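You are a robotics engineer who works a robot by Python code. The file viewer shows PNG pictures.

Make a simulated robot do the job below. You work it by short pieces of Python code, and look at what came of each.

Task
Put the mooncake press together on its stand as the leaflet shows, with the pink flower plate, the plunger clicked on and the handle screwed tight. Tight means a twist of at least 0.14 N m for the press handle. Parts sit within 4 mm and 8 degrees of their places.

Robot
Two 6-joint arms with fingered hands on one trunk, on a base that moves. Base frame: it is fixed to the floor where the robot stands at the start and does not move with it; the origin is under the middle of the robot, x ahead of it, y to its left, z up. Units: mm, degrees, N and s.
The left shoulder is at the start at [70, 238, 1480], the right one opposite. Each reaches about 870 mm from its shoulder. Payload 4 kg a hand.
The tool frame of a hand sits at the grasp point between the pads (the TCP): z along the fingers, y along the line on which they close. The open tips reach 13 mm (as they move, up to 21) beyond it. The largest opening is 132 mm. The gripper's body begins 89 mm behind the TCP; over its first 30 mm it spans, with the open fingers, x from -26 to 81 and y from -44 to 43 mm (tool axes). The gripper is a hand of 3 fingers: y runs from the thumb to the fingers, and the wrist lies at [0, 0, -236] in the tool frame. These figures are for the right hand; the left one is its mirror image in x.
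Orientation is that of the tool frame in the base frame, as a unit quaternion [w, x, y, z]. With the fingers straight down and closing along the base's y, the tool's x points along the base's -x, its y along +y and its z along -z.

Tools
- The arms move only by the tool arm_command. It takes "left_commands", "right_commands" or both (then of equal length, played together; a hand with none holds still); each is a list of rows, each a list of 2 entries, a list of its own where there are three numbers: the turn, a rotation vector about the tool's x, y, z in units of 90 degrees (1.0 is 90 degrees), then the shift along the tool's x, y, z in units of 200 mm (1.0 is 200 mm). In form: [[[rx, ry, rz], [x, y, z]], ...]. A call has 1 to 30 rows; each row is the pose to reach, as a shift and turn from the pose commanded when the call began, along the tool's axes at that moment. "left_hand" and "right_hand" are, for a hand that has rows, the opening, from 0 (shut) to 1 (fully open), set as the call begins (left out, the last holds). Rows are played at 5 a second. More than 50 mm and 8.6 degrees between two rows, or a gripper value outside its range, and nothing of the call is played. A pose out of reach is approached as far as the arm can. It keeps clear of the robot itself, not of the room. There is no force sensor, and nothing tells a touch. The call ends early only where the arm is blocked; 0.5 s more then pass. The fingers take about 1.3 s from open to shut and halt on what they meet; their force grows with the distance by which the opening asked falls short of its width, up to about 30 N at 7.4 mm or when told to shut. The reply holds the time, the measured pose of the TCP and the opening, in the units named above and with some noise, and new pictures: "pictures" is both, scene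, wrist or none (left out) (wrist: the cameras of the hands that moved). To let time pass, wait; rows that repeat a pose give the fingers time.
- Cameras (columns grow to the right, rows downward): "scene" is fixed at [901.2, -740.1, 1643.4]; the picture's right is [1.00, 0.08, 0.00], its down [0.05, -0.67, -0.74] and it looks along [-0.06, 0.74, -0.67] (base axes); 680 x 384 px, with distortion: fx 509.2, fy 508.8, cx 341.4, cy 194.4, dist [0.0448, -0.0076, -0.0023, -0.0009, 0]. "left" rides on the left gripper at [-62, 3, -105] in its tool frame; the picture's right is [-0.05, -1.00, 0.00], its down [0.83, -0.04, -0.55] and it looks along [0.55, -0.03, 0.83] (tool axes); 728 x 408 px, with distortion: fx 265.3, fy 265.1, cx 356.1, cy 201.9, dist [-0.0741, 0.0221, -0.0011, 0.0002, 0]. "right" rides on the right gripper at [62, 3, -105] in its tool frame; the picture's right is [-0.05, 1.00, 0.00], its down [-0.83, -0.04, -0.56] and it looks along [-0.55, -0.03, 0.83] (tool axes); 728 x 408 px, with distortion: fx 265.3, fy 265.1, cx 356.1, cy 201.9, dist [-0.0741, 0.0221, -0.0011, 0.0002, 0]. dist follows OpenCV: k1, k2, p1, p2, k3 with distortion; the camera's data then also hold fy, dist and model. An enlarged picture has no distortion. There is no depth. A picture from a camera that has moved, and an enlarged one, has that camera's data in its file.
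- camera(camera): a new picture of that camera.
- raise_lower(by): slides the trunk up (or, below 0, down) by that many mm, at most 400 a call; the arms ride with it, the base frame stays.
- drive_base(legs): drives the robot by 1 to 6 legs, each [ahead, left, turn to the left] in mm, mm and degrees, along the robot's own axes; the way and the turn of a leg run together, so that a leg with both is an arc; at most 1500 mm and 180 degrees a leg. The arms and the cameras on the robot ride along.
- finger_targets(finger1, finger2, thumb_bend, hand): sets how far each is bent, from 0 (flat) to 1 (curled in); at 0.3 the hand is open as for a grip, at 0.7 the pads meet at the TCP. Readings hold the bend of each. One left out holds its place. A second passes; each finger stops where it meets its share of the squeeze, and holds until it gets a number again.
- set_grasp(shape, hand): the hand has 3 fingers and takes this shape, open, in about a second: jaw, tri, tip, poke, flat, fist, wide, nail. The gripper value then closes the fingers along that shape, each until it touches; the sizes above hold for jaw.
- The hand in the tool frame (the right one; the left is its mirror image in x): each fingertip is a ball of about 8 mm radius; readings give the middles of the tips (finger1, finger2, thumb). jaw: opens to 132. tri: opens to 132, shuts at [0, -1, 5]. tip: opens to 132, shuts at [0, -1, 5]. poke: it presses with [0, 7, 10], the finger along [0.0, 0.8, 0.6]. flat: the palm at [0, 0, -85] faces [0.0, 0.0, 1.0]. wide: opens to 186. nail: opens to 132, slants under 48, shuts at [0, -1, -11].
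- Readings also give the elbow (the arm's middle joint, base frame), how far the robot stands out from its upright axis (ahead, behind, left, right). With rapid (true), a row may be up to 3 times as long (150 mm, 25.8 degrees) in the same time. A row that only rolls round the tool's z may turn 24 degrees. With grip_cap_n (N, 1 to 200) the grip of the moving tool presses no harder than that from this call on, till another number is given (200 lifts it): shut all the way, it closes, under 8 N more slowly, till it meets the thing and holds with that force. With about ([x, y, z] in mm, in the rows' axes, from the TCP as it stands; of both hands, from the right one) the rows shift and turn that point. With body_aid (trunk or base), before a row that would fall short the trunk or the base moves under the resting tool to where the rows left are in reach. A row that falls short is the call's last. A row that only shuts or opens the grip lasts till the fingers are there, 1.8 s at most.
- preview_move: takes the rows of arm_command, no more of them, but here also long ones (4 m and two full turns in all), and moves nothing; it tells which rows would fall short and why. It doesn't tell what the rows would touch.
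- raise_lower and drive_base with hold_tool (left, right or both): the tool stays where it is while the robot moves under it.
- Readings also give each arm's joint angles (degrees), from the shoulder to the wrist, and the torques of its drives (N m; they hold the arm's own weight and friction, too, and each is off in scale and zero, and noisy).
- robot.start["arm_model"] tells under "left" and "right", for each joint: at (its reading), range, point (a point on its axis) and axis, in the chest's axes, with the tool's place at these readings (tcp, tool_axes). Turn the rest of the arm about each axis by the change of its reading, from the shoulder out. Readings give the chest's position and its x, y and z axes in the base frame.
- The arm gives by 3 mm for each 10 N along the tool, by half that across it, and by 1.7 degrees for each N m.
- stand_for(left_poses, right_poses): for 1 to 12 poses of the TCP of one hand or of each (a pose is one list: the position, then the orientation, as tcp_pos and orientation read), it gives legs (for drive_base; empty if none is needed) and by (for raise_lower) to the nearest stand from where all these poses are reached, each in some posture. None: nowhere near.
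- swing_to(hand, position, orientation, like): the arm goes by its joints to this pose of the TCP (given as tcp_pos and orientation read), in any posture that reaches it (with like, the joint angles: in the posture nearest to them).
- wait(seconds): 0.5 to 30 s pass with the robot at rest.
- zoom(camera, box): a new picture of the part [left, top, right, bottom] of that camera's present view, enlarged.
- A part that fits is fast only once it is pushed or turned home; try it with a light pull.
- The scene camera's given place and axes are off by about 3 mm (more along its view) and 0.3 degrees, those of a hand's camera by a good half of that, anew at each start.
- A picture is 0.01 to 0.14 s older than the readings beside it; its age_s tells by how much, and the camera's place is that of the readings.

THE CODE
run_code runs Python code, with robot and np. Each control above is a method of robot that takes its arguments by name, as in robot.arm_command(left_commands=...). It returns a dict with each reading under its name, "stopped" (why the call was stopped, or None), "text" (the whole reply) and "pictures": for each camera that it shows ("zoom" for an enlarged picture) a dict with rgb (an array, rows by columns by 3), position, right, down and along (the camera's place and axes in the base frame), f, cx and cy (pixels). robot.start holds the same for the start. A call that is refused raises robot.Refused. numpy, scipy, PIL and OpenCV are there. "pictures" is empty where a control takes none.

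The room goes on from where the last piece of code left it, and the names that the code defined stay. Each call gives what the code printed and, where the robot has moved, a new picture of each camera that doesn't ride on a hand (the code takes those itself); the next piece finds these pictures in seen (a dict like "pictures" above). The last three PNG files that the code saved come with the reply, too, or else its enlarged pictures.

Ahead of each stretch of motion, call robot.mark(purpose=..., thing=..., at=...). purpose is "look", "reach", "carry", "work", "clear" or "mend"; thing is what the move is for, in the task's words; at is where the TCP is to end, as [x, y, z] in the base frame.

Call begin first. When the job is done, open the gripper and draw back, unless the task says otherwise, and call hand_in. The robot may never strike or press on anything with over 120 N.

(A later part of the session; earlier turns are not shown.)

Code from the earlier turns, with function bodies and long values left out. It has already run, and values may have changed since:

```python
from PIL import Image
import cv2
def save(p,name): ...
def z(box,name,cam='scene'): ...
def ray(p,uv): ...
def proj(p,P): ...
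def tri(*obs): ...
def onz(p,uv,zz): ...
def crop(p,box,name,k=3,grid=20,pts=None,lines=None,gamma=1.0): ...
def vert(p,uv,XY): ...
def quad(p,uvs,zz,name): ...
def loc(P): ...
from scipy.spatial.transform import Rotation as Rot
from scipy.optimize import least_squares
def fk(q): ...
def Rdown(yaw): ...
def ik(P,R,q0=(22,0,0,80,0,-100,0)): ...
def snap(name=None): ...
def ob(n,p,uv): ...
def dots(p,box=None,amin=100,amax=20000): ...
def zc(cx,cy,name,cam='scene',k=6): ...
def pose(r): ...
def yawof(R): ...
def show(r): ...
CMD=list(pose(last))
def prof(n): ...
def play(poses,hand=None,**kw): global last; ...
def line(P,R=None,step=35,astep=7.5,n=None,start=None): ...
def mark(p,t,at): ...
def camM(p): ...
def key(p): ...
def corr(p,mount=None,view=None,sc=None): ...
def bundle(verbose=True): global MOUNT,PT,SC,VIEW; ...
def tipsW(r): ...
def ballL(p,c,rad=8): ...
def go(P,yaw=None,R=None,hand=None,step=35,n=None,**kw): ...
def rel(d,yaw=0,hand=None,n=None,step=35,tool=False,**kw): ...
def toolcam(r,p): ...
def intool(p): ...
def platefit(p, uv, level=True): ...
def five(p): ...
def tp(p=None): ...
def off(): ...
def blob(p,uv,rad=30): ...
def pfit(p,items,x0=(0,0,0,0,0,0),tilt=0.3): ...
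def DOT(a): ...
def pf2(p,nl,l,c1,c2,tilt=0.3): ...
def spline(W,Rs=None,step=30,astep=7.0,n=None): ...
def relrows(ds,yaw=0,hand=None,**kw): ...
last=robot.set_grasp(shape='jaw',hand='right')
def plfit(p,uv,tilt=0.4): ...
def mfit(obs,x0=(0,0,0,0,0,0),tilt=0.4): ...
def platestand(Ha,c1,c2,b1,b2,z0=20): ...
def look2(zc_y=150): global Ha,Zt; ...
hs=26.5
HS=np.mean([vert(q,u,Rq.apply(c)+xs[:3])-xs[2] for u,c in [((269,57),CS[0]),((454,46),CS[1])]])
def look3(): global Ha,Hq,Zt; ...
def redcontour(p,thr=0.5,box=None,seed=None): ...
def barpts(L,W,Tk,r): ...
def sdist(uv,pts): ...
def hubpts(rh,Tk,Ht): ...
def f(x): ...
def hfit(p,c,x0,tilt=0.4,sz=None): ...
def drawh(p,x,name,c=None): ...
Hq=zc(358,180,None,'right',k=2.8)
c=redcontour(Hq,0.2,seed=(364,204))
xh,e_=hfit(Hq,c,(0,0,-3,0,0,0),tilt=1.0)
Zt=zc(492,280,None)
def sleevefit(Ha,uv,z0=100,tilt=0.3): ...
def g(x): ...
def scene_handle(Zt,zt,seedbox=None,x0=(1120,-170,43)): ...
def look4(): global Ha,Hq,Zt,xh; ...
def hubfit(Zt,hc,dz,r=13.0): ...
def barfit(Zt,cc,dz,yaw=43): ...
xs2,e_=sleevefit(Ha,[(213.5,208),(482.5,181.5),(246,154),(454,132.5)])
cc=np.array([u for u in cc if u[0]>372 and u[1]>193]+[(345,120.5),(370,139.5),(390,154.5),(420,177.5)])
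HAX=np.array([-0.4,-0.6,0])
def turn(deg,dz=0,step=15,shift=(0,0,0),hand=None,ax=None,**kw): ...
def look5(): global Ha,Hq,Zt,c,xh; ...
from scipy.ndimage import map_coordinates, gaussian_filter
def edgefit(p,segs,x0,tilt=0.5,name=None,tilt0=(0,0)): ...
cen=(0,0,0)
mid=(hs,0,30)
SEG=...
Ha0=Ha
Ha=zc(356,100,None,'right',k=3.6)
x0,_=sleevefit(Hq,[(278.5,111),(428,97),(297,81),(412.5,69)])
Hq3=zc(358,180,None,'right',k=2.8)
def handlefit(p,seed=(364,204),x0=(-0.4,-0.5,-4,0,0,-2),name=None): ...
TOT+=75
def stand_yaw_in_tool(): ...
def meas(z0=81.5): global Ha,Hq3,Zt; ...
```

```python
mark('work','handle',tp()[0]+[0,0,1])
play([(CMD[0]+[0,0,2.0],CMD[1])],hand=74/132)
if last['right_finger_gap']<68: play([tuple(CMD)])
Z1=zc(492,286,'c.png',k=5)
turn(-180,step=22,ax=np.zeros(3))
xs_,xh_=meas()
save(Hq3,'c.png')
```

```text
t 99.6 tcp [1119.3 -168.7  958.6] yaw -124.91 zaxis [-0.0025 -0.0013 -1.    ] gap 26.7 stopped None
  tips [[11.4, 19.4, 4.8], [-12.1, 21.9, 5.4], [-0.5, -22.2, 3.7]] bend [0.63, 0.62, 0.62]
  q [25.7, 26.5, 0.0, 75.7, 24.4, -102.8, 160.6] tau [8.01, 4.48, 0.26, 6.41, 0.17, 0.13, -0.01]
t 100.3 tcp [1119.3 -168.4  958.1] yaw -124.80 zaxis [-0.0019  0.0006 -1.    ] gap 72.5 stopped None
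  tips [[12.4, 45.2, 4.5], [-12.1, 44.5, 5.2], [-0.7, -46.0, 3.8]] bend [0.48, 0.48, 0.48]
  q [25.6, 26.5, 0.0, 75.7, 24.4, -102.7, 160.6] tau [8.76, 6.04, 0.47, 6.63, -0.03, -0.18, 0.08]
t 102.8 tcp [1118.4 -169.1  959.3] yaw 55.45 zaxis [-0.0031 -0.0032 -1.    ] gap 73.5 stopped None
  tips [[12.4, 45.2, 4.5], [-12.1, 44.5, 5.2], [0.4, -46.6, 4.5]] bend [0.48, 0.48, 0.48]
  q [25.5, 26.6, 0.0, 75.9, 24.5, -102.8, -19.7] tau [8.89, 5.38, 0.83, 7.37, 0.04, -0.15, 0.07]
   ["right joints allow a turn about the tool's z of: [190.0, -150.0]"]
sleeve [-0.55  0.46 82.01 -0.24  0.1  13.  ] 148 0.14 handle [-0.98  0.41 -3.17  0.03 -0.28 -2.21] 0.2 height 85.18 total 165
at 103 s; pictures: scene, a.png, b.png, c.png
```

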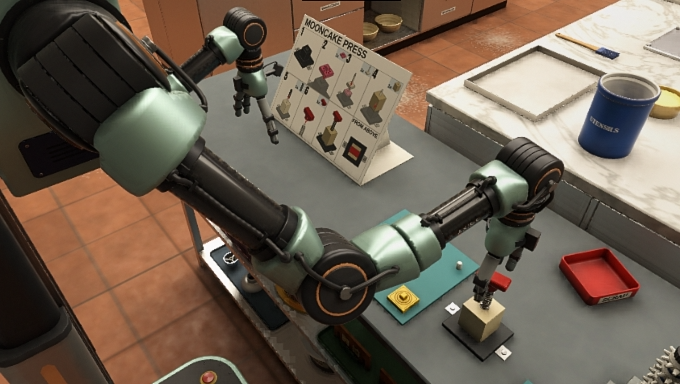

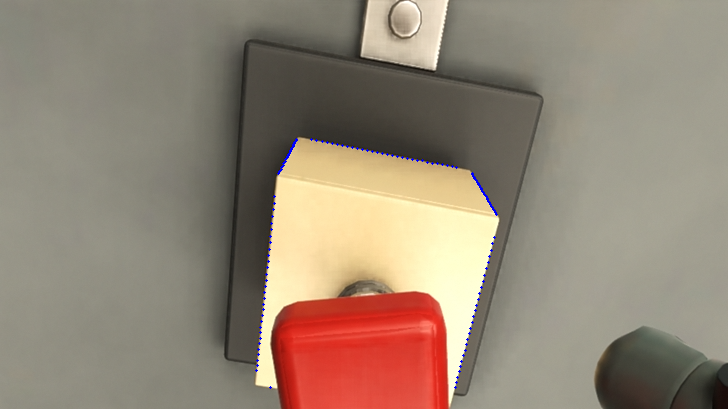

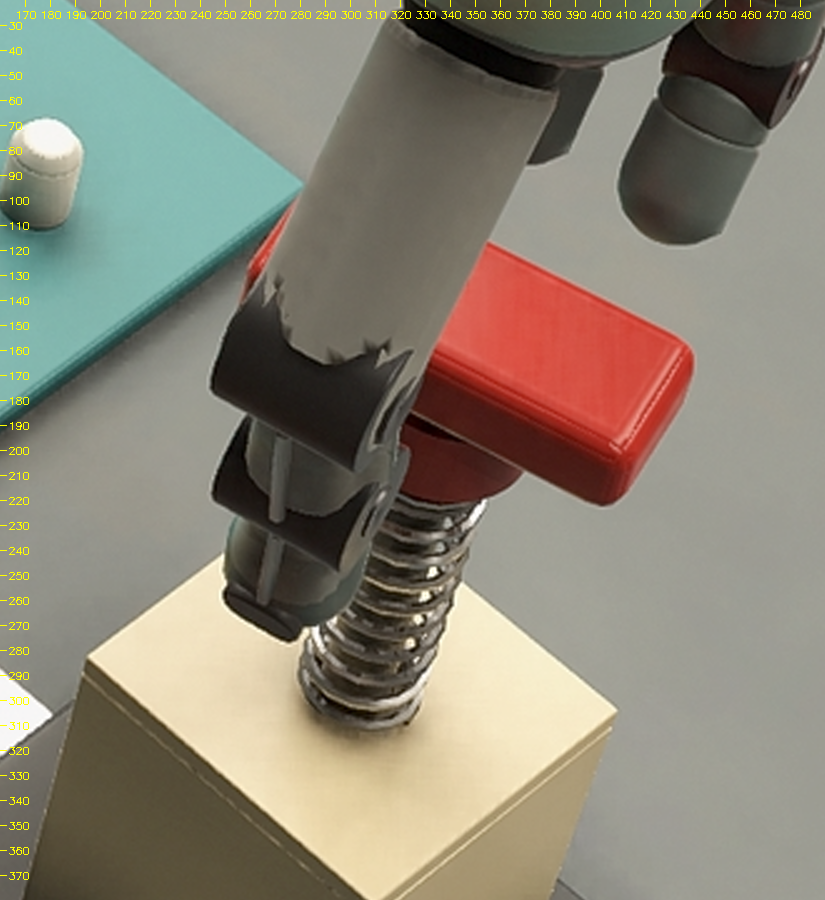

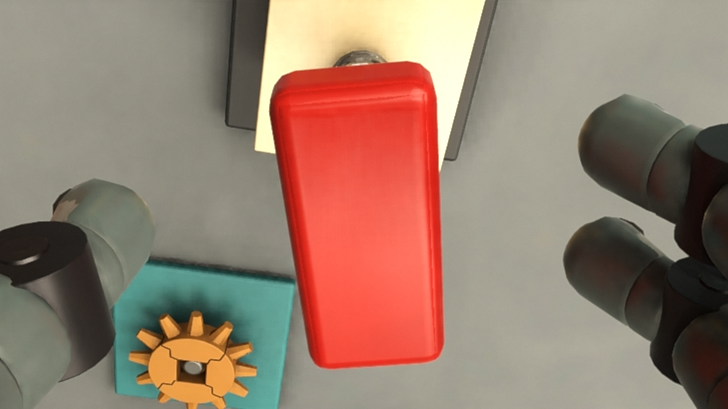

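```python
def grip(cap=10,d=(0,0,0)):
    relrows([d],hand=0.0,grip_cap_n=cap)
    k=0
    while last['right_finger_gap']>25.5 and k<2:
        play([tuple(CMD)]);k+=1
def hq_():
    global Hq3
    Hq3=zc(358,180,None,'right',k=2.8);return handlefit(Hq3)[0]
def stroke(segs,dz0=0.0,pitch=1.6):
    global TOT,HAX
    x0=hq_();print('held',x0);HAX=np.array([-0.5,x0[1],0])
    for i,a in enumerate(segs):
        turn(a,dz=(dz0 if i==0 else 0)+pitch*a/360,step=14);TOT+=a
        x=hq_();t7=last['right_joint torques'][6]
        print('TOT',TOT,'handle',x,'lag',round(x0[5]-x[5],2),'tau7',t7)
        if x0[5]-x[5]>1.5: return True
    return False
mark('work','handle',tp()[0])
grip(10,(-0.4,0.6,0))
tight=stroke([45,45,45,45],dz0=1.0)
xs_,xh_=meas(81)
```

```text
t 105.4 tcp [1118.6 -168.8  959.3] yaw 55.20 zaxis [-0.0025 -0.0013 -1.    ] gap 22.5 stopped None
  tips [[12.4, 18.7, 4.2], [-12.7, 19.9, 5.0], [-0.5, -18.6, 4.2]] bend [0.63, 0.63, 0.64]
  q [25.5, 26.6, 0.0, 75.9, 24.5, -102.8, -19.6] tau [8.18, 6.02, 0.01, 7.36, 0.03, -0.09, 0.03]
held [-1.02  0.32 -3.6   0.29  0.1  -2.16]
t 106.8 tcp [1120.4 -167.9  958.7] yaw 10.07 zaxis [-0.0026 -0.0031 -1.    ] gap 22.5 stopped None
  tips [[12.4, 18.7, 4.2], [-12.7, 19.9, 5.0], [-0.5, -18.6, 4.2]] bend [0.64, 0.63, 0.63]
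  q [25.8, 26.5, 0.0, 75.4, 24.2, -102.5, 25.5] tau [8.33, 5.2, 0.39, 7.24, -0.08, 0.25, 0.07]
   ["right joints allow a turn about the tool's z of: [140.0, -190.0]"]
TOT 210 handle [-0.91  0.22 -3.93  0.15  0.02 -2.75] lag 0.59 tau7 0.07
t 108.1 tcp [1120.8 -167.9  958.2] yaw -34.82 zaxis [ 0.0019 -0.0035 -1.    ] gap 22.5 stopped None
  tips [[12.4, 18.7, 4.2], [-12.7, 19.9, 5.0], [-0.5, -18.6, 4.2]] bend [0.64, 0.63, 0.63]
  q [25.8, 26.4, 0.0, 75.2, 24.1, -102.3, 70.4] tau [8.19, 4.91, -0.03, 6.0, 0.01, 0.4, 0.01]
   ["right joints allow a turn about the tool's z of: [100.0, -240.0]"]
TOT 255 handle [-0.89  0.2  -4.43  0.47 -0.38 -2.61] lag 0.45 tau7 0.01
t 109.4 tcp [1120.7 -168.3  958.3] yaw -80.13 zaxis [-0.0035 -0.0063 -1.    ] gap 22.4 stopped None
  tips [[12.4, 18.7, 4.2], [-12.7, 19.9, 5.0], [-0.5, -18.6, 4.2]] bend [0.64, 0.63, 0.64]
  q [26.2, 26.3, 0.0, 74.6, 23.9, -102.5, 115.3] tau [8.53, 4.6, 0.3, 5.84, 0.06, 0.18, -0.04]
   ["right joints allow a turn about the tool's z of: [50.0, -280.0]"]
TOT 300 handle [-1.05  0.21 -4.14 -0.3   0.03 -2.74] lag 0.58 tau7 -0.04
t 110.7 tcp [1120.7 -168.6  958.2] yaw -125.06 zaxis [-0.0025 -0.0013 -1.    ] gap 22.4 stopped None
  tips [[12.4, 18.7, 4.2], [-12.7, 19.9, 5.0], [-0.5, -18.6, 4.2]] bend [0.63, 0.63, 0.64]
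  q [26.0, 26.4, 0.0, 74.8, 24.1, -102.4, 160.4] tau [8.47, 4.05, 0.14, 6.13, 0.24, 0.24, 0.08]
   ["right joints allow a turn about the tool's z of: [10.0, -330.0]"]
TOT 345 handle [-1.13  0.22 -3.66 -0.07 -0.02 -2.67] lag 0.51 tau7 0.08
sleeve [-0.37  0.48 80.47 -0.06  0.28 15.02] 138 0.11 handle [-1.11  0.21 -3.7  -0.13 -0.02 -2.66] 0.5 height 84.17 total 345
at 111 s; pictures: scene, a.png, b.png
```

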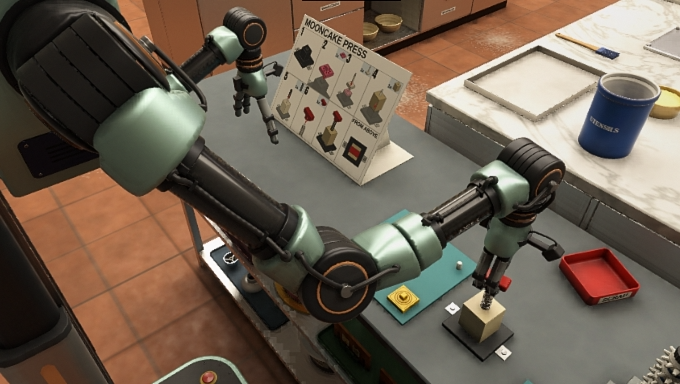

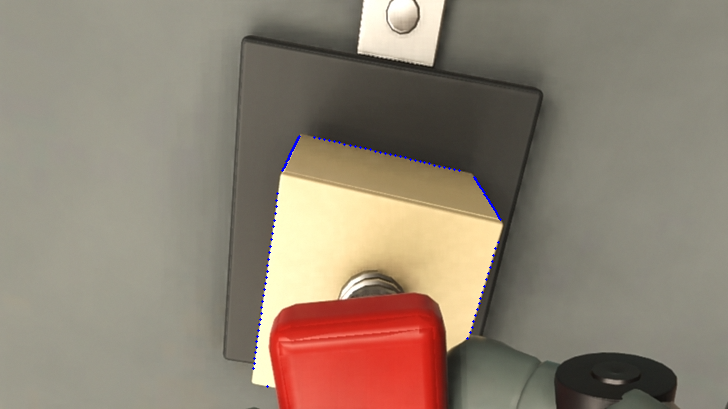

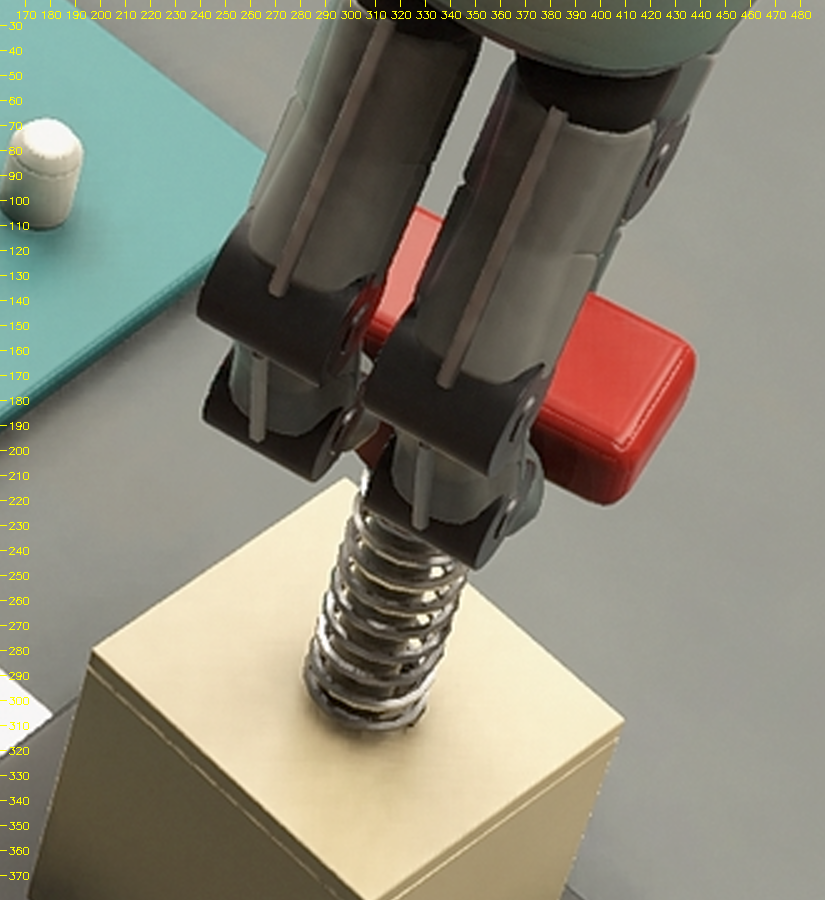

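```python
def regrip(back=180,up=0.8):
    play([(CMD[0]+[0,0,up],CMD[1])]*3,hand=74/132)
    if last['right_finger_gap']<66: play([tuple(CMD)])
    turn(-back,step=22,ax=np.zeros(3))
mark('work','handle',tp()[0])
regrip()
xs_,xh_=meas(81)
d=[xh_[0]+0.6,xh_[1]-0.0,0]
if abs(xh_[5]+2)<6 and abs(d[0])<2.5 and abs(d[1])<2.5:
    grip(10,d)
    tight=stroke([45,45,45,45],dz0=0.8,pitch=2.0)
    xs_,xh_=meas(80)
```

```text
t 112.4 tcp [1120.5 -168.5  956.7] yaw -124.80 zaxis [-0.0025 -0.0013 -1.    ] gap 73.4 stopped None
  tips [[11.6, 44.2, 5.2], [-12.2, 45.0, 5.8], [-0.3, -45.6, 4.3]] bend [0.48, 0.48, 0.48]
  q [25.8, 26.5, 0.0, 75.1, 24.3, -102.4, 160.3] tau [8.71, 5.87, 0.3, 7.23, 0.01, -0.09, -0.02]
t 114.8 tcp [1119.7 -170.1  958.1] yaw 55.20 zaxis [-0.0094 -0.0033 -0.9999] gap 73.4 stopped None
  tips [[11.6, 44.2, 5.2], [-12.2, 45.0, 5.8], [-0.3, -45.6, 4.3]] bend [0.48, 0.48, 0.48]
  q [25.8, 26.7, 0.0, 75.3, 24.5, -102.7, -19.8] tau [8.39, 6.03, 0.38, 7.62, 0.11, -0.28, 0.07]
   ["right joints allow a turn about the tool's z of: [190.0, -150.0]"]
sleeve [ 0.06  0.26 81.11 -0.39  0.08 15.02] 148 0.06 handle [ 0.12 -0.16 -3.43  0.03 -0.31 -2.37] 0.2 height 84.54 total 345
t 117.5 tcp [1119.9 -169.2  957.6] yaw 54.98 zaxis [-0.0075 -0.0039 -1.    ] gap 22.3 stopped None
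  tips [[11.6, 18.4, 4.8], [-11.8, 19.4, 5.8], [-0.3, -19.3, 4.2]] bend [0.64, 0.63, 0.64]
  q [25.7, 26.6, 0.0, 75.3, 24.5, -102.6, -19.5] tau [8.23, 5.83, 0.33, 7.59, 0.03, -0.07, 0.07]
held [-0.22  0.31 -4.59  0.15 -0.07 -2.3 ]
t 118.9 tcp [1120.9 -168.5  956.9] yaw 10.30 zaxis [ 0.  0. -1.] gap 22.3 stopped None
  tips [[11.6, 18.4, 4.8], [-11.8, 19.4, 5.8], [-0.3, -19.3, 4.2]] bend [0.64, 0.63, 0.63]
  q [25.6, 26.5, 0.0, 75.3, 24.2, -102.2, 25.2] tau [9.07, 5.75, 0.34, 6.89, -0.02, 0.23, 0.1]
   ["right joints allow a turn about the tool's z of: [140.0, -190.0]"]
TOT 390 handle [-0.15  0.27 -4.94  0.23  0.03 -2.79] lag 0.49 tau7 0.1
t 120.3 tcp [1120.8 -167.3  957.9] yaw -35.08 zaxis [-0.0026 -0.0036 -1.    ] gap 22.3 stopped None
  tips [[11.6, 18.4, 4.8], [-11.8, 19.4, 5.8], [-0.3, -19.3, 4.2]] bend [0.64, 0.63, 0.64]
  q [26.1, 26.3, 0.0, 74.6, 23.9, -102.4, 70.2] tau [8.7, 5.22, 0.41, 7.1, -0.01, 0.32, 0.06]
   ["right joints allow a turn about the tool's z of: [100.0, -240.0]"]
TOT 435 handle [-0.05  0.21 -5.28  0.37 -0.7  -2.64] lag 0.34 tau7 0.06
t 121.5 tcp [1120.8 -167.   957.6] yaw -79.56 zaxis [-0.0054 -0.0065 -1.    ] gap 22.4 stopped None
  tips [[11.6, 18.4, 4.8], [-11.8, 19.4, 5.8], [-0.3, -19.3, 4.2]] bend [0.64, 0.63, 0.64]
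  q [26.3, 26.1, 0.0, 74.4, 23.7, -102.4, 114.8] tau [9.15, 4.88, -0.04, 6.78, 0.22, 0.19, 0.12]
   ["right joints allow a turn about the tool's z of: [50.0, -280.0]"]
TOT 480 handle [-0.23  0.16 -5.07 -0.79 -0.37 -2.8 ] lag 0.5 tau7 0.12
t 123.3 tcp [1121.1 -167.2  956.4] yaw -124.91 zaxis [-0.0063 -0.0001 -1.    ] gap 22.4 stopped None
  tips [[11.6, 18.4, 4.8], [-11.8, 19.4, 5.8], [-0.3, -19.3, 4.2]] bend [0.64, 0.63, 0.64]
  q [25.9, 26.4, 0.0, 74.8, 24.4, -102.3, 160.3] tau [8.59, 4.77, 0.21, 6.59, 0.28, 0.08, 0.01]
   ["right joints allow a turn about the tool's z of: [10.0, -330.0]"]
TOT 525 handle [-0.48  0.1  -4.31 -0.18  0.18 -2.7 ] lag 0.4 tau7 0.01
sleeve [ 0.71  0.72 79.12 -0.13  0.7  14.9 ] 139 0.08 handle [-0.47  0.09 -4.34 -0.21  0.21 -2.7 ] 0.5 height 83.46 total 525
at 123 s; pictures: scene, a.png, b.png
```

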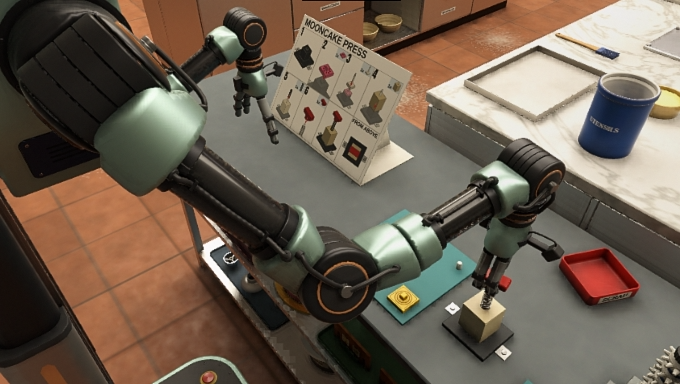

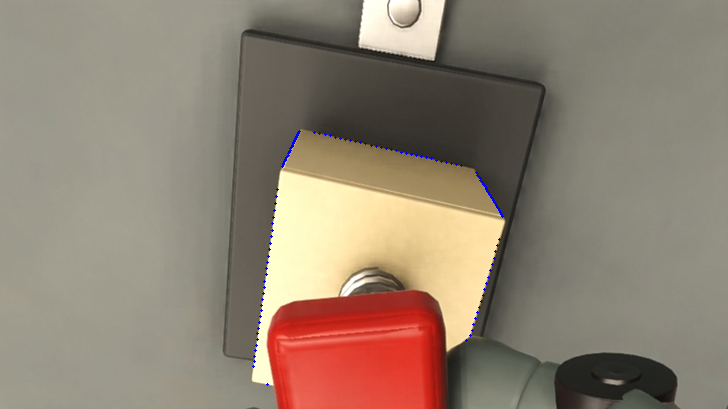

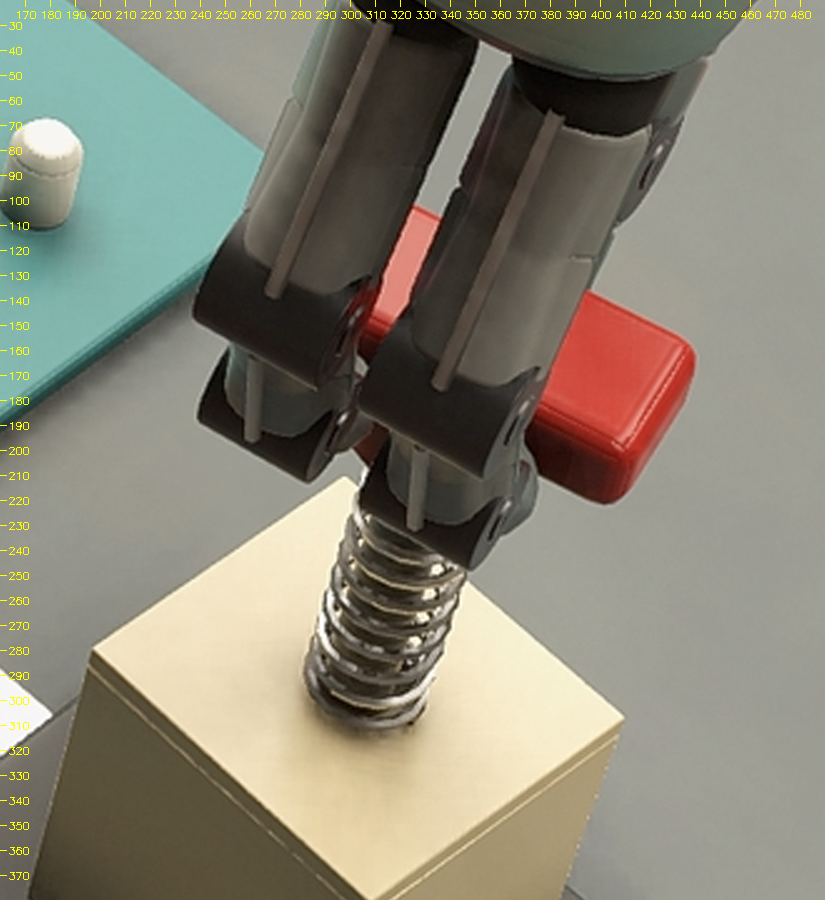

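```python
mark('work','handle',tp()[0])
regrip(up=1.8)
xs_,xh_=meas(81)
d=[xh_[0]+0.6,xh_[1]-0.0,0]
if abs(xh_[5]+2)<6 and abs(d[0])<2.5 and abs(d[1])<2.5:
    grip(10,d)
    tight=stroke([36,36,36,36,36],dz0=0.8,pitch=1.3)
    xs_,xh_=meas(80)
```

```text
t 124.4 tcp [1121.5 -167.   958.6] yaw -124.91 zaxis [-0.0038  0.0012 -1.    ] gap 61.5 stopped None
  tips [[11.8, 37.5, 5.5], [-12.3, 40.3, 5.7], [-0.4, -39.9, 4.7]] bend [0.52, 0.51, 0.52]
  q [26.0, 26.6, 0.0, 75.0, 24.5, -102.5, 160.3] tau [8.5, 5.55, 0.08, 7.18, 0.04, -0.15, -0.07]
t 124.8 tcp [1121.5 -167.1  958.6] yaw -124.91 zaxis [-0.0038  0.0012 -1.    ] gap 74.0 stopped None
  tips [[12.8, 43.8, 5.0], [-11.3, 44.1, 5.0], [0.9, -45.6, 3.3]] bend [0.48, 0.48, 0.48]
  q [26.0, 26.6, 0.0, 75.0, 24.5, -102.5, 160.3] tau [8.77, 5.66, 0.27, 6.85, 0.02, -0.22, 0.05]
t 127.4 tcp [1121.9 -165.8  957.1] yaw 55.31 zaxis [ 0.  0. -1.] gap 74.3 stopped None
  tips [[11.5, 44.6, 5.1], [-11.6, 44.4, 6.1], [0.9, -45.6, 3.3]] bend [0.48, 0.48, 0.48]
  q [25.9, 26.3, 0.0, 75.0, 24.0, -102.1, -19.9] tau [8.75, 5.48, 0.26, 7.21, 0.12, -0.27, -0.09]
   ["right joints allow a turn about the tool's z of: [190.0, -150.0]"]
sleeve [ 0.08 -3.25 80.    0.04  0.33 14.71] 139 0.15 handle [-0.28 -3.12 -3.96  0.15 -0.04 -2.82] 0.3 height 83.96 total 525
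at 127 s; pictures: scene, a.png, b.png
```

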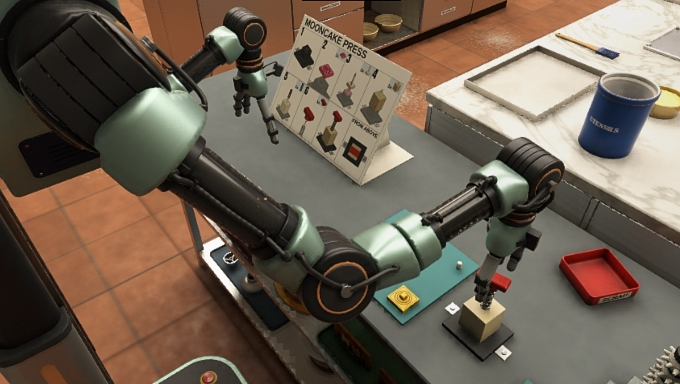

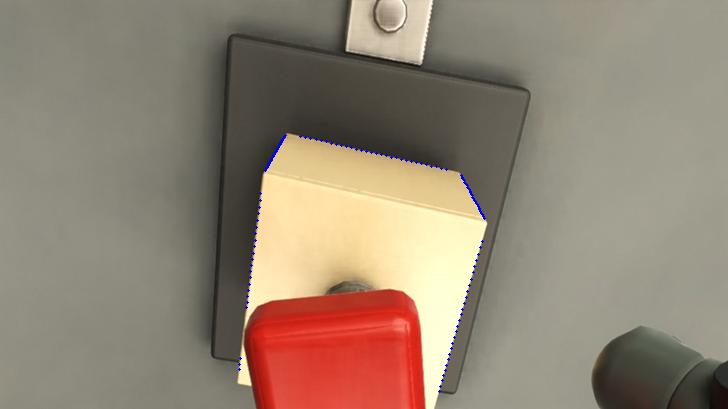

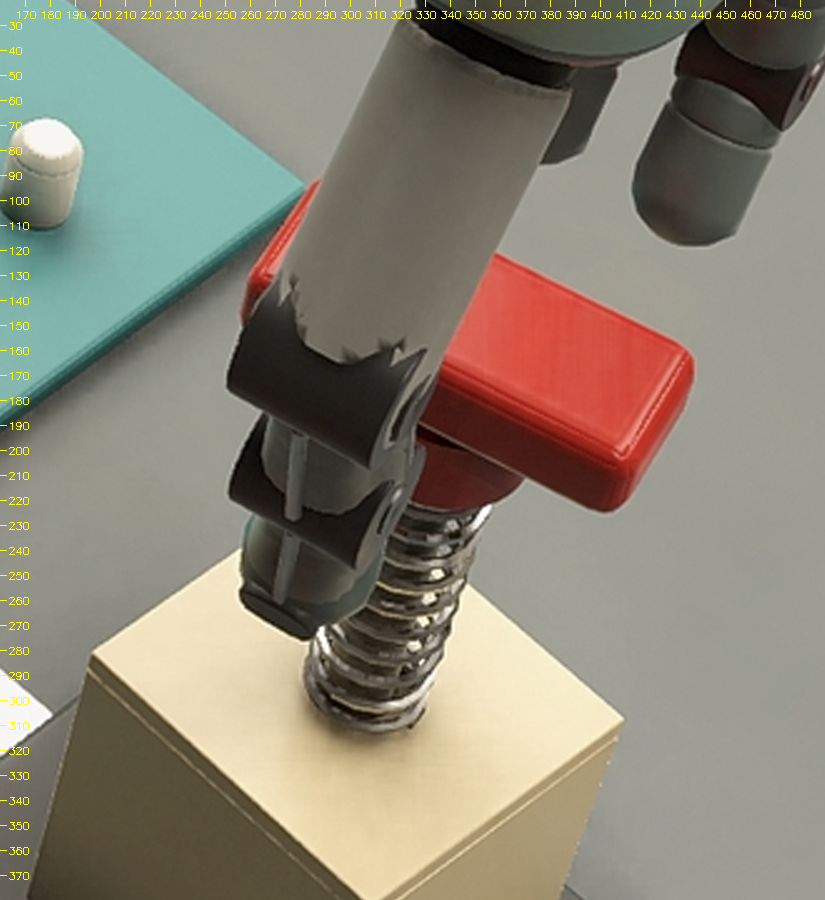

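```python
def stroke(segs,dz0=0.0,pitch=1.25):
    global TOT,X0H
    x0=hq_();print('held',x0);X0H=x0
    for i,a in enumerate(segs):
        turn(a,dz=(dz0 if i==0 else 0)+pitch*a/360,step=14,ax=np.zeros(3));TOT+=a
        x=hq_();t7=last['right_joint torques'][6]
        print('TOT',TOT,'handle',x,'lag',round(x0[5]-x[5],2),'tau7',t7)
        if x0[5]-x[5]>1.3: return True
    return False
mark('work','handle',tp()[0])
grip(10,[0,-2.6,-0.5])
tight=stroke([36,36,36,36,36],dz0=1.0)
xs_,xh_=meas(80)
```

```text
t 128.1 tcp [1120.6 -169.4  959.7] yaw 55.09 zaxis [-0.0038  0.0012 -1.    ] gap 58.8 stopped None
  tips [[12.3, 36.9, 5.7], [-11.9, 38.2, 5.3], [0.0, -39.4, 4.3]] bend [0.52, 0.52, 0.52]
  q [25.6, 26.6, 0.0, 75.6, 24.5, -102.6, -19.6] tau [8.76, 5.17, 0.28, 6.75, 0.02, -0.07, -0.04]
t 128.8 tcp [1120.7 -169.1  959.6] yaw 55.09 zaxis [-0.0038  0.0012 -1.    ] gap 33.1 stopped None
  tips [[12.2, 24.7, 6.1], [-12.2, 25.5, 5.4], [0.1, -26.2, 3.6]] bend [0.59, 0.6, 0.6]
  q [25.6, 26.6, 0.0, 75.5, 24.5, -102.6, -19.6] tau [8.46, 5.21, 0.32, 6.76, 0.01, -0.15, 0.0]
t 129.6 tcp [1120.8 -168.9  959.4] yaw 55.09 zaxis [-0.0044 -0.0007 -1.    ] gap 20.0 stopped None
  tips [[12.0, 18.5, 5.3], [-11.8, 19.4, 5.8], [0.5, -21.8, 5.2]] bend [0.64, 0.63, 0.64]
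  q [25.6, 26.6, 0.0, 75.5, 24.5, -102.6, -19.6] tau [8.25, 5.6, 0.51, 7.01, 0.08, -0.14, 0.04]
held [-0.53 -0.86 -2.99  0.28 -0.03 -2.51]
t 131.2 tcp [1119.6 -168.8  957.5] yaw 19.38 zaxis [-0.0033  0.0023 -1.    ] gap 20.4 stopped None
  tips [[11.7, 18.1, 4.7], [-11.8, 19.4, 5.8], [-0.2, -20.1, 4.3]] bend [0.64, 0.63, 0.64]
  q [25.4, 26.8, 0.0, 75.7, 24.9, -102.4, 16.3] tau [7.96, 5.93, -0.12, 6.43, 0.01, -0.73, -0.01]
   ["right joints allow a turn about the tool's z of: [150.0, -180.0]"]
TOT 561 handle [-0.41 -0.35 -3.61 -0.63 -0.15 -2.5 ] lag -0.01 tau7 -0.01
t 132.4 tcp [1118.1 -170.4  956.6] yaw -17.09 zaxis [-0.0008 -0.0056 -1.    ] gap 20.5 stopped None
  tips [[11.7, 18.1, 4.7], [-11.8, 19.4, 5.8], [-0.2, -20.1, 4.3]] bend [0.64, 0.63, 0.64]
  q [25.3, 26.8, 0.0, 75.9, 24.5, -102.6, 52.8] tau [8.01, 5.31, 0.01, 5.97, -0.1, -0.68, 0.07]
   ["right joints allow a turn about the tool's z of: [120.0, -220.0]"]
TOT 597 handle [-0.58 -0.39 -3.67  0.39  1.07 -2.53] lag 0.02 tau7 0.07
t 133.5 tcp [1118.6 -170.1  956.3] yaw -52.80 zaxis [ 0.0013 -0.0038 -1.    ] gap 20.5 stopped None
  tips [[11.7, 18.1, 4.7], [-11.8, 19.4, 5.8], [-0.2, -20.1, 4.3]] bend [0.64, 0.63, 0.63]
  q [25.2, 26.7, 0.0, 75.9, 24.4, -102.4, 88.6] tau [7.62, 6.13, 0.34, 6.82, -0.03, -0.62, -0.01]
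   ["right joints allow a turn about the tool's z of: [80.0, -260.0]"]
TOT 633 handle [-0.41 -0.4  -3.89  0.44  0.27 -2.6 ] lag 0.09 tau7 -0.01
t 134.8 tcp [1119.7 -170.4  956.4] yaw -88.97 zaxis [-0.0039 -0.006  -1.    ] gap 20.4 stopped None
  tips [[11.7, 18.1, 4.7], [-11.8, 19.4, 5.8], [-0.2, -20.1, 4.3]] bend [0.64, 0.63, 0.63]
  q [25.7, 26.6, 0.0, 75.1, 24.3, -102.6, 124.4] tau [8.36, 4.97, 0.22, 6.54, -0.01, -0.19, -0.03]
   ["right joints allow a turn about the tool's z of: [40.0, -290.0]"]
TOT 669 handle [-0.62 -0.42 -3.37  0.4   0.35 -2.5 ] lag -0.01 tau7 -0.03
t 136.0 tcp [1119.8 -170.6  956.2] yaw -124.80 zaxis [-0.0081 -0.0058 -0.9999] gap 20.4 stopped None
  tips [[11.7, 18.1, 4.7], [-11.8, 19.4, 5.8], [-0.2, -20.1, 4.3]] bend [0.64, 0.63, 0.63]
  q [25.7, 26.7, 0.0, 75.1, 24.5, -102.5, 160.1] tau [7.88, 4.84, 0.05, 7.62, -0.12, -0.31, 0.09]
   ["right joints allow a turn about the tool's z of: [10.0, -330.0]"]
TOT 705 handle [-0.73 -0.49 -3.1   0.18  0.04 -2.74] lag 0.23 tau7 0.09
sleeve [ 0.05 -1.13 79.8   0.45  0.3  15.44] 139 0.05 handle [-0.73 -0.5  -3.09  0.14  0.03 -2.72] 0.5 height 82.89 total 705
at 136 s; pictures: scene, a.png, b.png
```

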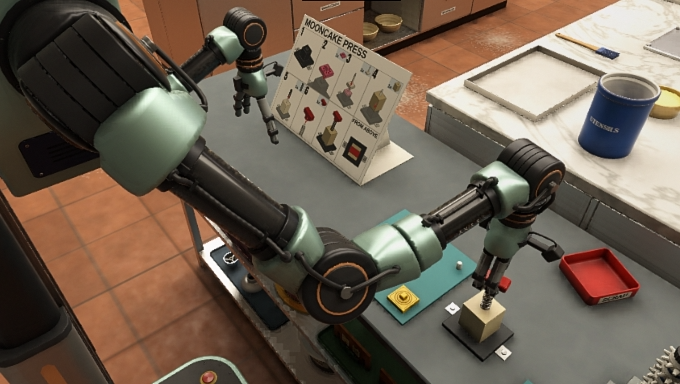

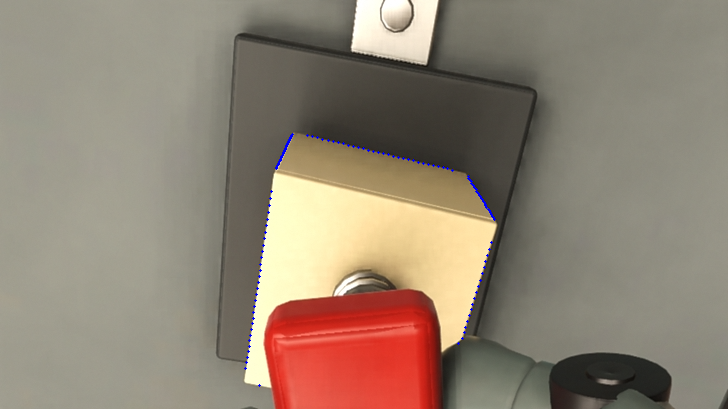

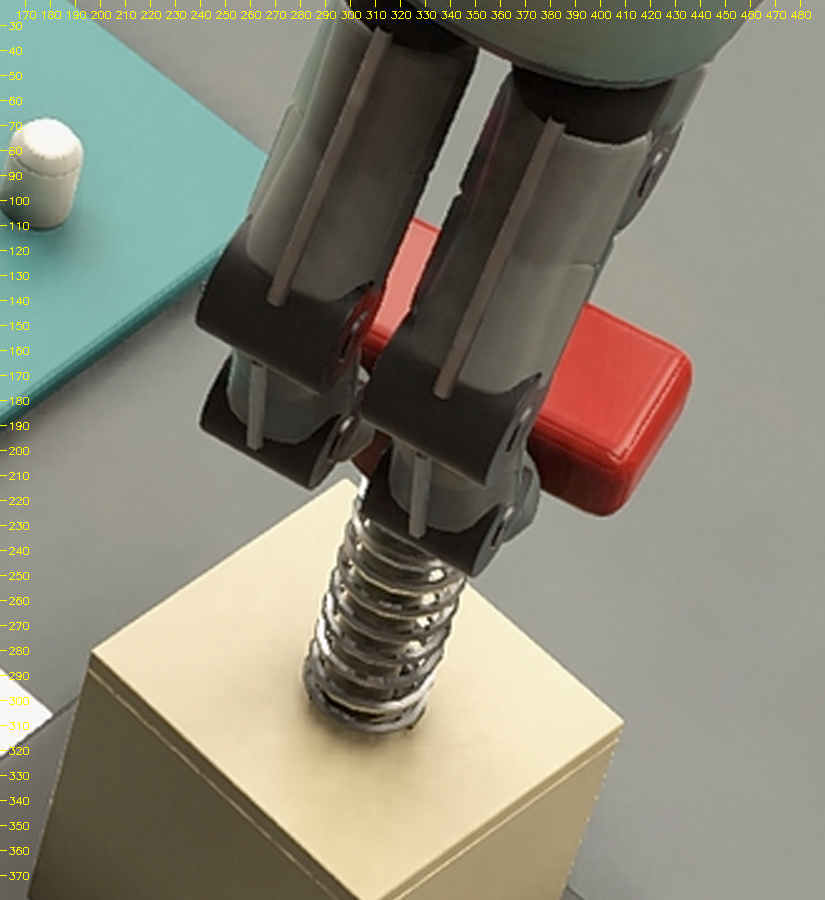

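```python
def regrip(back=180,up=0.8):
    play([(CMD[0]+[0,0,up],CMD[1])]*4,hand=74/132)
    if last['right_finger_gap']<60: play([tuple(CMD)])
    turn(-back,step=22,ax=np.zeros(3))
def grip(cap=10,d=(0,0,0)):
    relrows([d]*6,hand=0.0,grip_cap_n=cap)
    if last['right_finger_gap']>25.5: play([tuple(CMD)])
mark('work','handle',tp()[0])
regrip(up=1.2)
xs_,xh_=meas(80)
d=[xh_[0]+0.4,xh_[1]+0.2,0]
if abs(xh_[5]+2)<6 and abs(d[0])<3.5 and abs(d[1])<3.5:
    grip(10,d)
    tight=stroke([24,24,33,33,33,33],dz0=1.0)
    xs_,xh_=meas(80)
```

```text
t 137.2 tcp [1119.5 -169.6  957.6] yaw -124.66 zaxis [-0.0081 -0.0058 -1.    ] gap 72.3 stopped None
  tips [[11.6, 42.6, 5.6], [-11.6, 42.5, 6.2], [-0.3, -44.5, 4.8]] bend [0.49, 0.49, 0.49]
  q [25.7, 26.7, 0.0, 75.3, 24.5, -102.7, 160.0] tau [8.43, 5.74, 0.22, 7.28, -0.03, -0.16, 0.03]
t 140.4 tcp [1119.9 -169.9  958.1] yaw 55.09 zaxis [-0.0069 -0.002  -1.    ] gap 74.8 stopped None
  tips [[11.1, 45.7, 4.9], [-11.8, 45.2, 4.7], [-0.5, -46.4, 4.4]] bend [0.48, 0.47, 0.48]
  q [25.8, 26.8, 0.0, 75.3, 24.6, -102.6, -19.7] tau [8.07, 5.84, -0.11, 7.15, -0.02, -0.08, 0.1]
   ["right joints allow a turn about the tool's z of: [190.0, -150.0]"]
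sleeve [ 0.71  0.3  81.53 -0.35  0.06 15.06] 148 0.12 handle [ 0.81 -0.04 -1.85  0.01 -0.3  -3.  ] 0.2 height 83.38 total 705
t 142.1 tcp [1118.9 -168.8  957.9] yaw 55.09 zaxis [-0.0069 -0.002  -1.    ] gap 30.8 stopped None
  tips [[12.4, 24.0, 5.3], [-11.6, 24.1, 4.9], [-0.5, -24.6, 4.6]] bend [0.6, 0.6, 0.61]
  q [25.7, 26.5, 0.0, 75.4, 24.3, -102.7, -19.6] tau [8.61, 6.16, 0.35, 7.14, 0.04, -0.18, 0.05]
t 142.8 tcp [1119.1 -168.9  957.7] yaw 55.09 zaxis [-0.0069 -0.002  -1.    ] gap 21.3 stopped None
  tips [[11.2, 18.9, 4.8], [-11.3, 19.9, 4.9], [-0.1, -18.5, 4.0]] bend [0.64, 0.63, 0.64]
  q [25.7, 26.5, 0.0, 75.3, 24.3, -102.6, -19.6] tau [8.67, 5.58, -0.1, 7.55, 0.14, -0.08, 0.01]
held [-1.32  0.16 -3.48  0.34  0.07 -3.08]
t 143.7 tcp [1119.3 -169.5  956.5] yaw 31.02 zaxis [-0.0017  0.001  -1.    ] gap 22.1 stopped None
  tips [[12.2, 18.1, 4.8], [-11.3, 19.9, 4.9], [-0.1, -18.5, 4.0]] bend [0.64, 0.63, 0.63]
  q [25.5, 26.6, 0.0, 75.4, 24.5, -102.3, 4.6] tau [8.39, 5.81, 0.3, 6.74, -0.17, 0.15, 0.01]
   ["right joints allow a turn about the tool's z of: [160.0, -170.0]"]
TOT 729 handle [-1.24  0.32 -4.    0.85  0.01 -3.55] lag 0.47 tau7 0.01
t 144.7 tcp [1119.  -169.   956.3] yaw 7.06 zaxis [-0.0043  0.0012 -1.    ] gap 22.5 stopped None
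  tips [[12.2, 18.1, 4.8], [-11.3, 19.9, 4.9], [-0.1, -18.5, 4.0]] bend [0.64, 0.63, 0.63]
  q [25.5, 26.5, 0.0, 75.4, 24.5, -102.3, 28.5] tau [7.39, 5.32, 0.32, 6.95, 0.3, -0.44, 0.1]
   ["right joints allow a turn about the tool's z of: [140.0, -200.0]"]
TOT 753 handle [-1.23  0.21 -4.19  0.03  0.12 -3.61] lag 0.53 tau7 0.1
t 145.9 tcp [1119.9 -168.1  955.6] yaw -25.99 zaxis [-0.0055  0.0013 -1.    ] gap 22.5 stopped None
  tips [[12.2, 18.1, 4.8], [-11.3, 19.9, 4.9], [-0.1, -18.5, 4.0]] bend [0.64, 0.63, 0.63]
  q [25.6, 26.6, 0.0, 75.3, 24.6, -102.3, 61.6] tau [9.01, 5.53, 0.38, 8.17, 0.07, -0.33, 0.05]
   ["right joints allow a turn about the tool's z of: [110.0, -230.0]"]
TOT 786 handle [-1.2   0.16 -4.14  0.12 -0.04 -3.54] lag 0.46 tau7 0.05
t 147.0 tcp [1119.9 -169.   957. ] yaw -58.79 zaxis [-0.0049  0.0028 -1.    ] gap 22.5 stopped None
  tips [[12.2, 18.1, 4.8], [-11.3, 19.9, 4.9], [-0.1, -18.5, 4.0]] bend [0.64, 0.63, 0.63]
  q [25.4, 26.6, 0.0, 75.6, 24.6, -102.4, 94.5] tau [7.91, 5.94, 0.48, 7.91, 0.31, -0.52, 0.07]
   ["right joints allow a turn about the tool's z of: [70.0, -260.0]"]
TOT 819 handle [-1.23  0.18 -4.13 -0.22  0.35 -3.76] lag 0.68 tau7 0.07
t 148.2 tcp [1119.7 -168.5  957.4] yaw -91.72 zaxis [-0.004   0.0021 -1.    ] gap 22.5 stopped None
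  tips [[12.2, 18.1, 4.8], [-11.3, 19.9, 4.9], [-0.1, -18.5, 4.0]] bend [0.64, 0.63, 0.63]
  q [25.4, 26.7, 0.0, 75.5, 24.7, -102.4, 127.4] tau [7.76, 5.23, -0.13, 7.34, 0.17, -0.32, 0.11]
   ["right joints allow a turn about the tool's z of: [40.0, -300.0]"]
TOT 852 handle [-1.54  0.14 -3.65  0.17  1.04 -3.62] lag 0.54 tau7 0.11
t 149.4 tcp [1119.6 -168.7  957.3] yaw -124.80 zaxis [ 0. -0. -1.] gap 22.5 stopped None
  tips [[12.2, 18.1, 4.8], [-11.3, 19.9, 4.9], [-0.1, -18.5, 4.0]] bend [0.64, 0.63, 0.63]
  q [25.1, 26.8, 0.0, 76.1, 24.7, -102.2, 160.6] tau [8.7, 6.0, 0.06, 7.53, 0.17, -0.21, 0.07]
   ["right joints allow a turn about the tool's z of: [10.0, -330.0]"]
TOT 885 handle [-1.58  0.08 -3.33  0.17  0.65 -3.77] lag 0.69 tau7 0.07
sleeve [ 0.45 -0.34 78.74  0.33  0.8  14.96] 139 0.14 handle [-1.58  0.09 -3.34  0.17  0.66 -3.78] 0.5 height 82.08 total 885
at 149 s; pictures: scene, a.png, b.png
```

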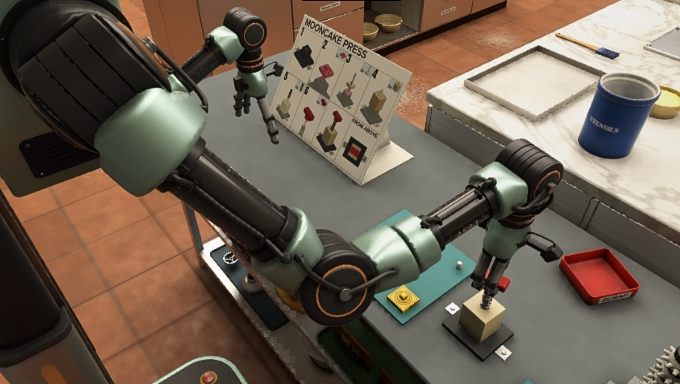

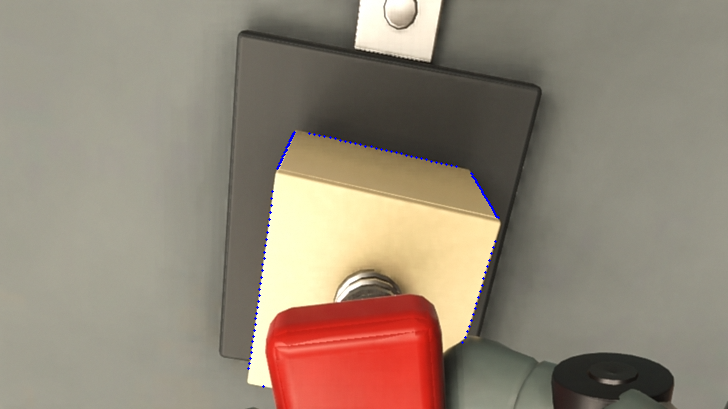

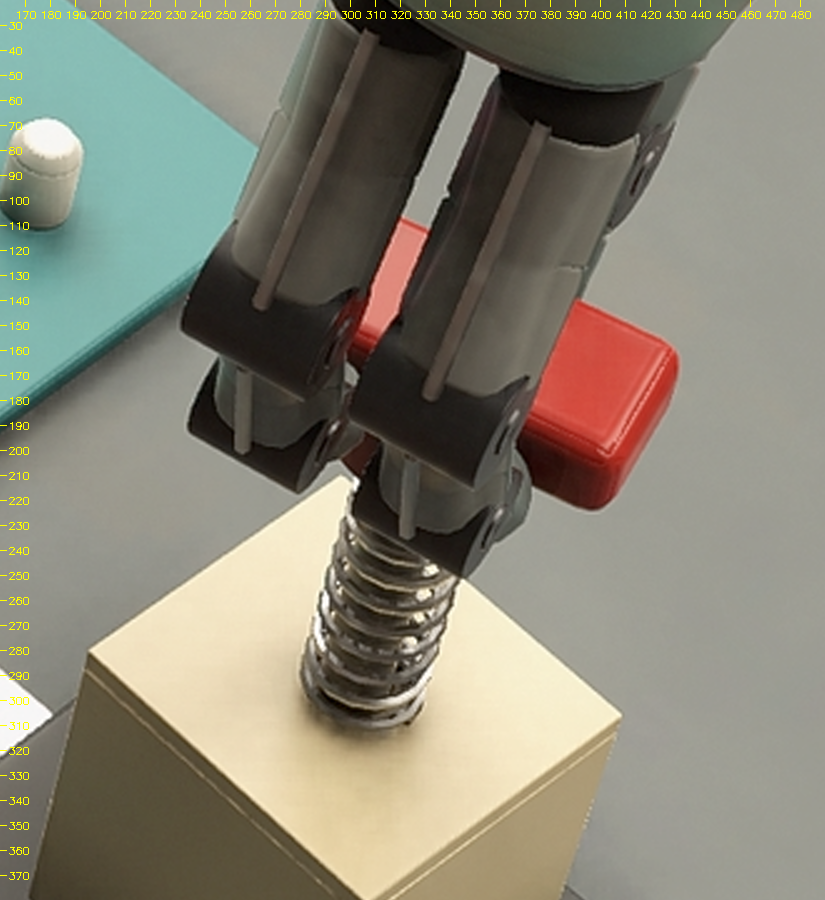

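```python
mark('work','handle',tp()[0])
regrip(up=0.8)
xs_,xh_=meas(80)
d=[0.6*(xh_[0]+0.5),0.7*(xh_[1]+0.1),0]
if abs(xh_[5]+2)<6 and abs(d[0])<3.5 and abs(d[1])<3.5:
    grip(10,d)
    tight=stroke([24,24,24,27,27,27,27],dz0=1.3)
    xs_,xh_=meas(80)
```

```text
t 151.3 tcp [1119.  -168.4  957.3] yaw -124.55 zaxis [-0.0038  0.0012 -1.    ] gap 73.8 stopped None
  tips [[12.1, 44.0, 6.5], [-12.2, 44.9, 5.2], [0.2, -46.0, 3.7]] bend [0.48, 0.48, 0.48]
  q [25.2, 26.7, 0.0, 75.9, 24.8, -102.4, 160.5] tau [7.72, 6.1, 0.1, 7.23, 0.0, -0.13, 0.0]
t 153.9 tcp [1119.  -167.9  956.8] yaw 55.45 zaxis [-0.0019  0.0006 -1.    ] gap 73.8 stopped None
  tips [[12.1, 44.0, 6.5], [-12.2, 44.9, 5.2], [0.2, -46.0, 3.7]] bend [0.48, 0.48, 0.48]
  q [25.3, 26.5, 0.0, 75.8, 24.4, -102.4, -19.7] tau [8.21, 5.9, 0.31, 6.75, 0.11, -0.1, 0.02]
   ["right joints allow a turn about the tool's z of: [190.0, -150.0]"]
sleeve [-1.25 -0.07 79.77 -0.06  0.19 14.7 ] 146 0.15 handle [-1.53 -0.07 -3.02  0.16 -0.1  -3.81] 0.2 height 82.79 total 885
t 157.3 tcp [1119.2 -167.9  955.7] yaw 55.34 zaxis [-0.0006 -0.0019 -1.    ] gap 21.0 stopped None
  tips [[12.2, 19.0, 5.7], [-11.6, 20.4, 4.8], [0.1, -18.1, 4.9]] bend [0.64, 0.63, 0.64]
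  q [25.5, 26.5, 0.0, 75.5, 24.3, -102.3, -19.7] tau [8.68, 5.82, 0.15, 7.5, -0.01, -0.14, 0.02]
held [-1.14  0.59 -3.82  0.67  0.26 -3.89]
t 158.1 tcp [1119.  -168.2  955.3] yaw 31.33 zaxis [-0.0027 -0.0008 -1.    ] gap 21.1 stopped None
  tips [[11.8, 18.2, 5.8], [-11.6, 20.4, 4.8], [0.1, -18.1, 4.9]] bend [0.64, 0.63, 0.64]
  q [25.4, 26.6, 0.0, 75.4, 24.5, -102.2, 4.3] tau [7.93, 5.77, 0.23, 7.46, 0.01, -0.05, 0.02]
   ["right joints allow a turn about the tool's z of: [160.0, -170.0]"]
TOT 909 handle [-1.03  0.51 -3.97  1.14 -0.4  -4.43] lag 0.54 tau7 0.02
t 158.8 tcp [1119.5 -168.3  955.2] yaw 7.22 zaxis [-0.003   0.0026 -1.    ] gap 21.1 stopped None
  tips [[11.8, 18.2, 5.8], [-11.6, 20.4, 4.8], [0.1, -18.1, 4.9]] bend [0.64, 0.63, 0.64]
  q [25.5, 26.6, 0.0, 75.3, 24.7, -102.1, 28.3] tau [8.82, 5.28, -0.27, 6.89, -0.15, -0.09, 0.07]
   ["right joints allow a turn about the tool's z of: [140.0, -200.0]"]
TOT 933 handle [-1.    0.38 -4.1   0.22  0.14 -4.43] lag 0.54 tau7 0.07
t 159.6 tcp [1119.  -168.7  955.4] yaw -16.99 zaxis [-0.0016 -0.0012 -1.    ] gap 21.1 stopped None
  tips [[11.8, 18.2, 5.8], [-11.6, 20.4, 4.8], [0.1, -18.1, 4.9]] bend [0.64, 0.63, 0.64]
  q [25.4, 26.6, 0.0, 75.5, 24.4, -102.2, 52.5] tau [8.08, 6.06, 0.32, 6.3, 0.06, -0.33, 0.04]
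   ["right joints allow a turn about the tool's z of: [120.0, -220.0]"]
TOT 957 handle [-1.04  0.41 -4.13  0.54  0.31 -4.44] lag 0.55 tau7 0.04
t 160.4 tcp [1119.  -169.   955.4] yaw -43.99 zaxis [ 0.  0. -1.] gap 21.1 stopped None
  tips [[11.8, 18.2, 5.8], [-11.6, 20.4, 4.8], [0.1, -18.1, 4.9]] bend [0.64, 0.63, 0.64]
  q [25.3, 26.6, 0.0, 75.6, 24.5, -102.1, 79.6] tau [7.62, 5.29, 0.12, 6.65, -0.05, -0.7, 0.05]
   ["right joints allow a turn about the tool's z of: [90.0, -250.0]"]
TOT 984 handle [-0.97  0.38 -4.33  0.26  0.3  -4.47] lag 0.58 tau7 0.05
t 161.3 tcp [1121.1 -170.   955.8] yaw -70.66 zaxis [-0.002  -0.0003 -1.    ] gap 21.1 stopped None
  tips [[11.8, 18.2, 5.8], [-11.6, 20.4, 4.8], [0.1, -18.1, 4.9]] bend [0.64, 0.63, 0.64]
  q [25.5, 26.6, 0.0, 75.2, 24.4, -102.1, 106.2] tau [8.11, 5.64, 0.4, 7.37, -0.01, -0.55, 0.12]
   ["right joints allow a turn about the tool's z of: [60.0, -270.0]"]
TOT 1011 handle [-1.03  0.34 -4.15  0.17  0.28 -4.47] lag 0.58 tau7 0.12
t 162.1 tcp [1118.7 -169.3  955.4] yaw -98.02 zaxis [-0.0041 -0.0017 -1.    ] gap 21.1 stopped None
  tips [[11.8, 18.2, 5.8], [-11.6, 20.4, 4.8], [0.1, -18.1, 4.9]] bend [0.64, 0.63, 0.64]
  q [25.5, 26.5, 0.0, 75.4, 24.4, -102.4, 133.4] tau [8.35, 5.83, 0.48, 7.48, 0.3, -0.43, 0.02]
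   ["right joints allow a turn about the tool's z of: [30.0, -300.0]"]
TOT 1038 handle [-1.27  0.3  -3.56  0.21  0.88 -4.42] lag 0.53 tau7 0.02
t 163.0 tcp [1120.9 -169.7  955.1] yaw -124.91 zaxis [-0.0025 -0.0013 -1.    ] gap 21.2 stopped None
  tips [[11.8, 18.2, 5.8], [-12.6, 20.8, 5.5], [0.1, -18.1, 4.9]] bend [0.64, 0.63, 0.64]
  q [25.4, 26.6, 0.0, 75.5, 24.4, -102.2, 160.4] tau [9.47, 5.34, -0.33, 7.06, 0.04, -0.08, 0.1]
   ["right joints allow a turn about the tool's z of: [10.0, -330.0]"]
TOT 1065 handle [-1.35  0.32 -3.37  0.19  0.26 -5.78] lag 1.89 tau7 0.1
sleeve [-0.28 -0.53 78.23  0.35  0.39 15.19] 137 0.13 handle [-1.34  0.32 -3.39  0.16  0.25 -5.79] 0.5 height 81.62 total 1065
at 163 s; pictures: scene, a.png, b.png
```

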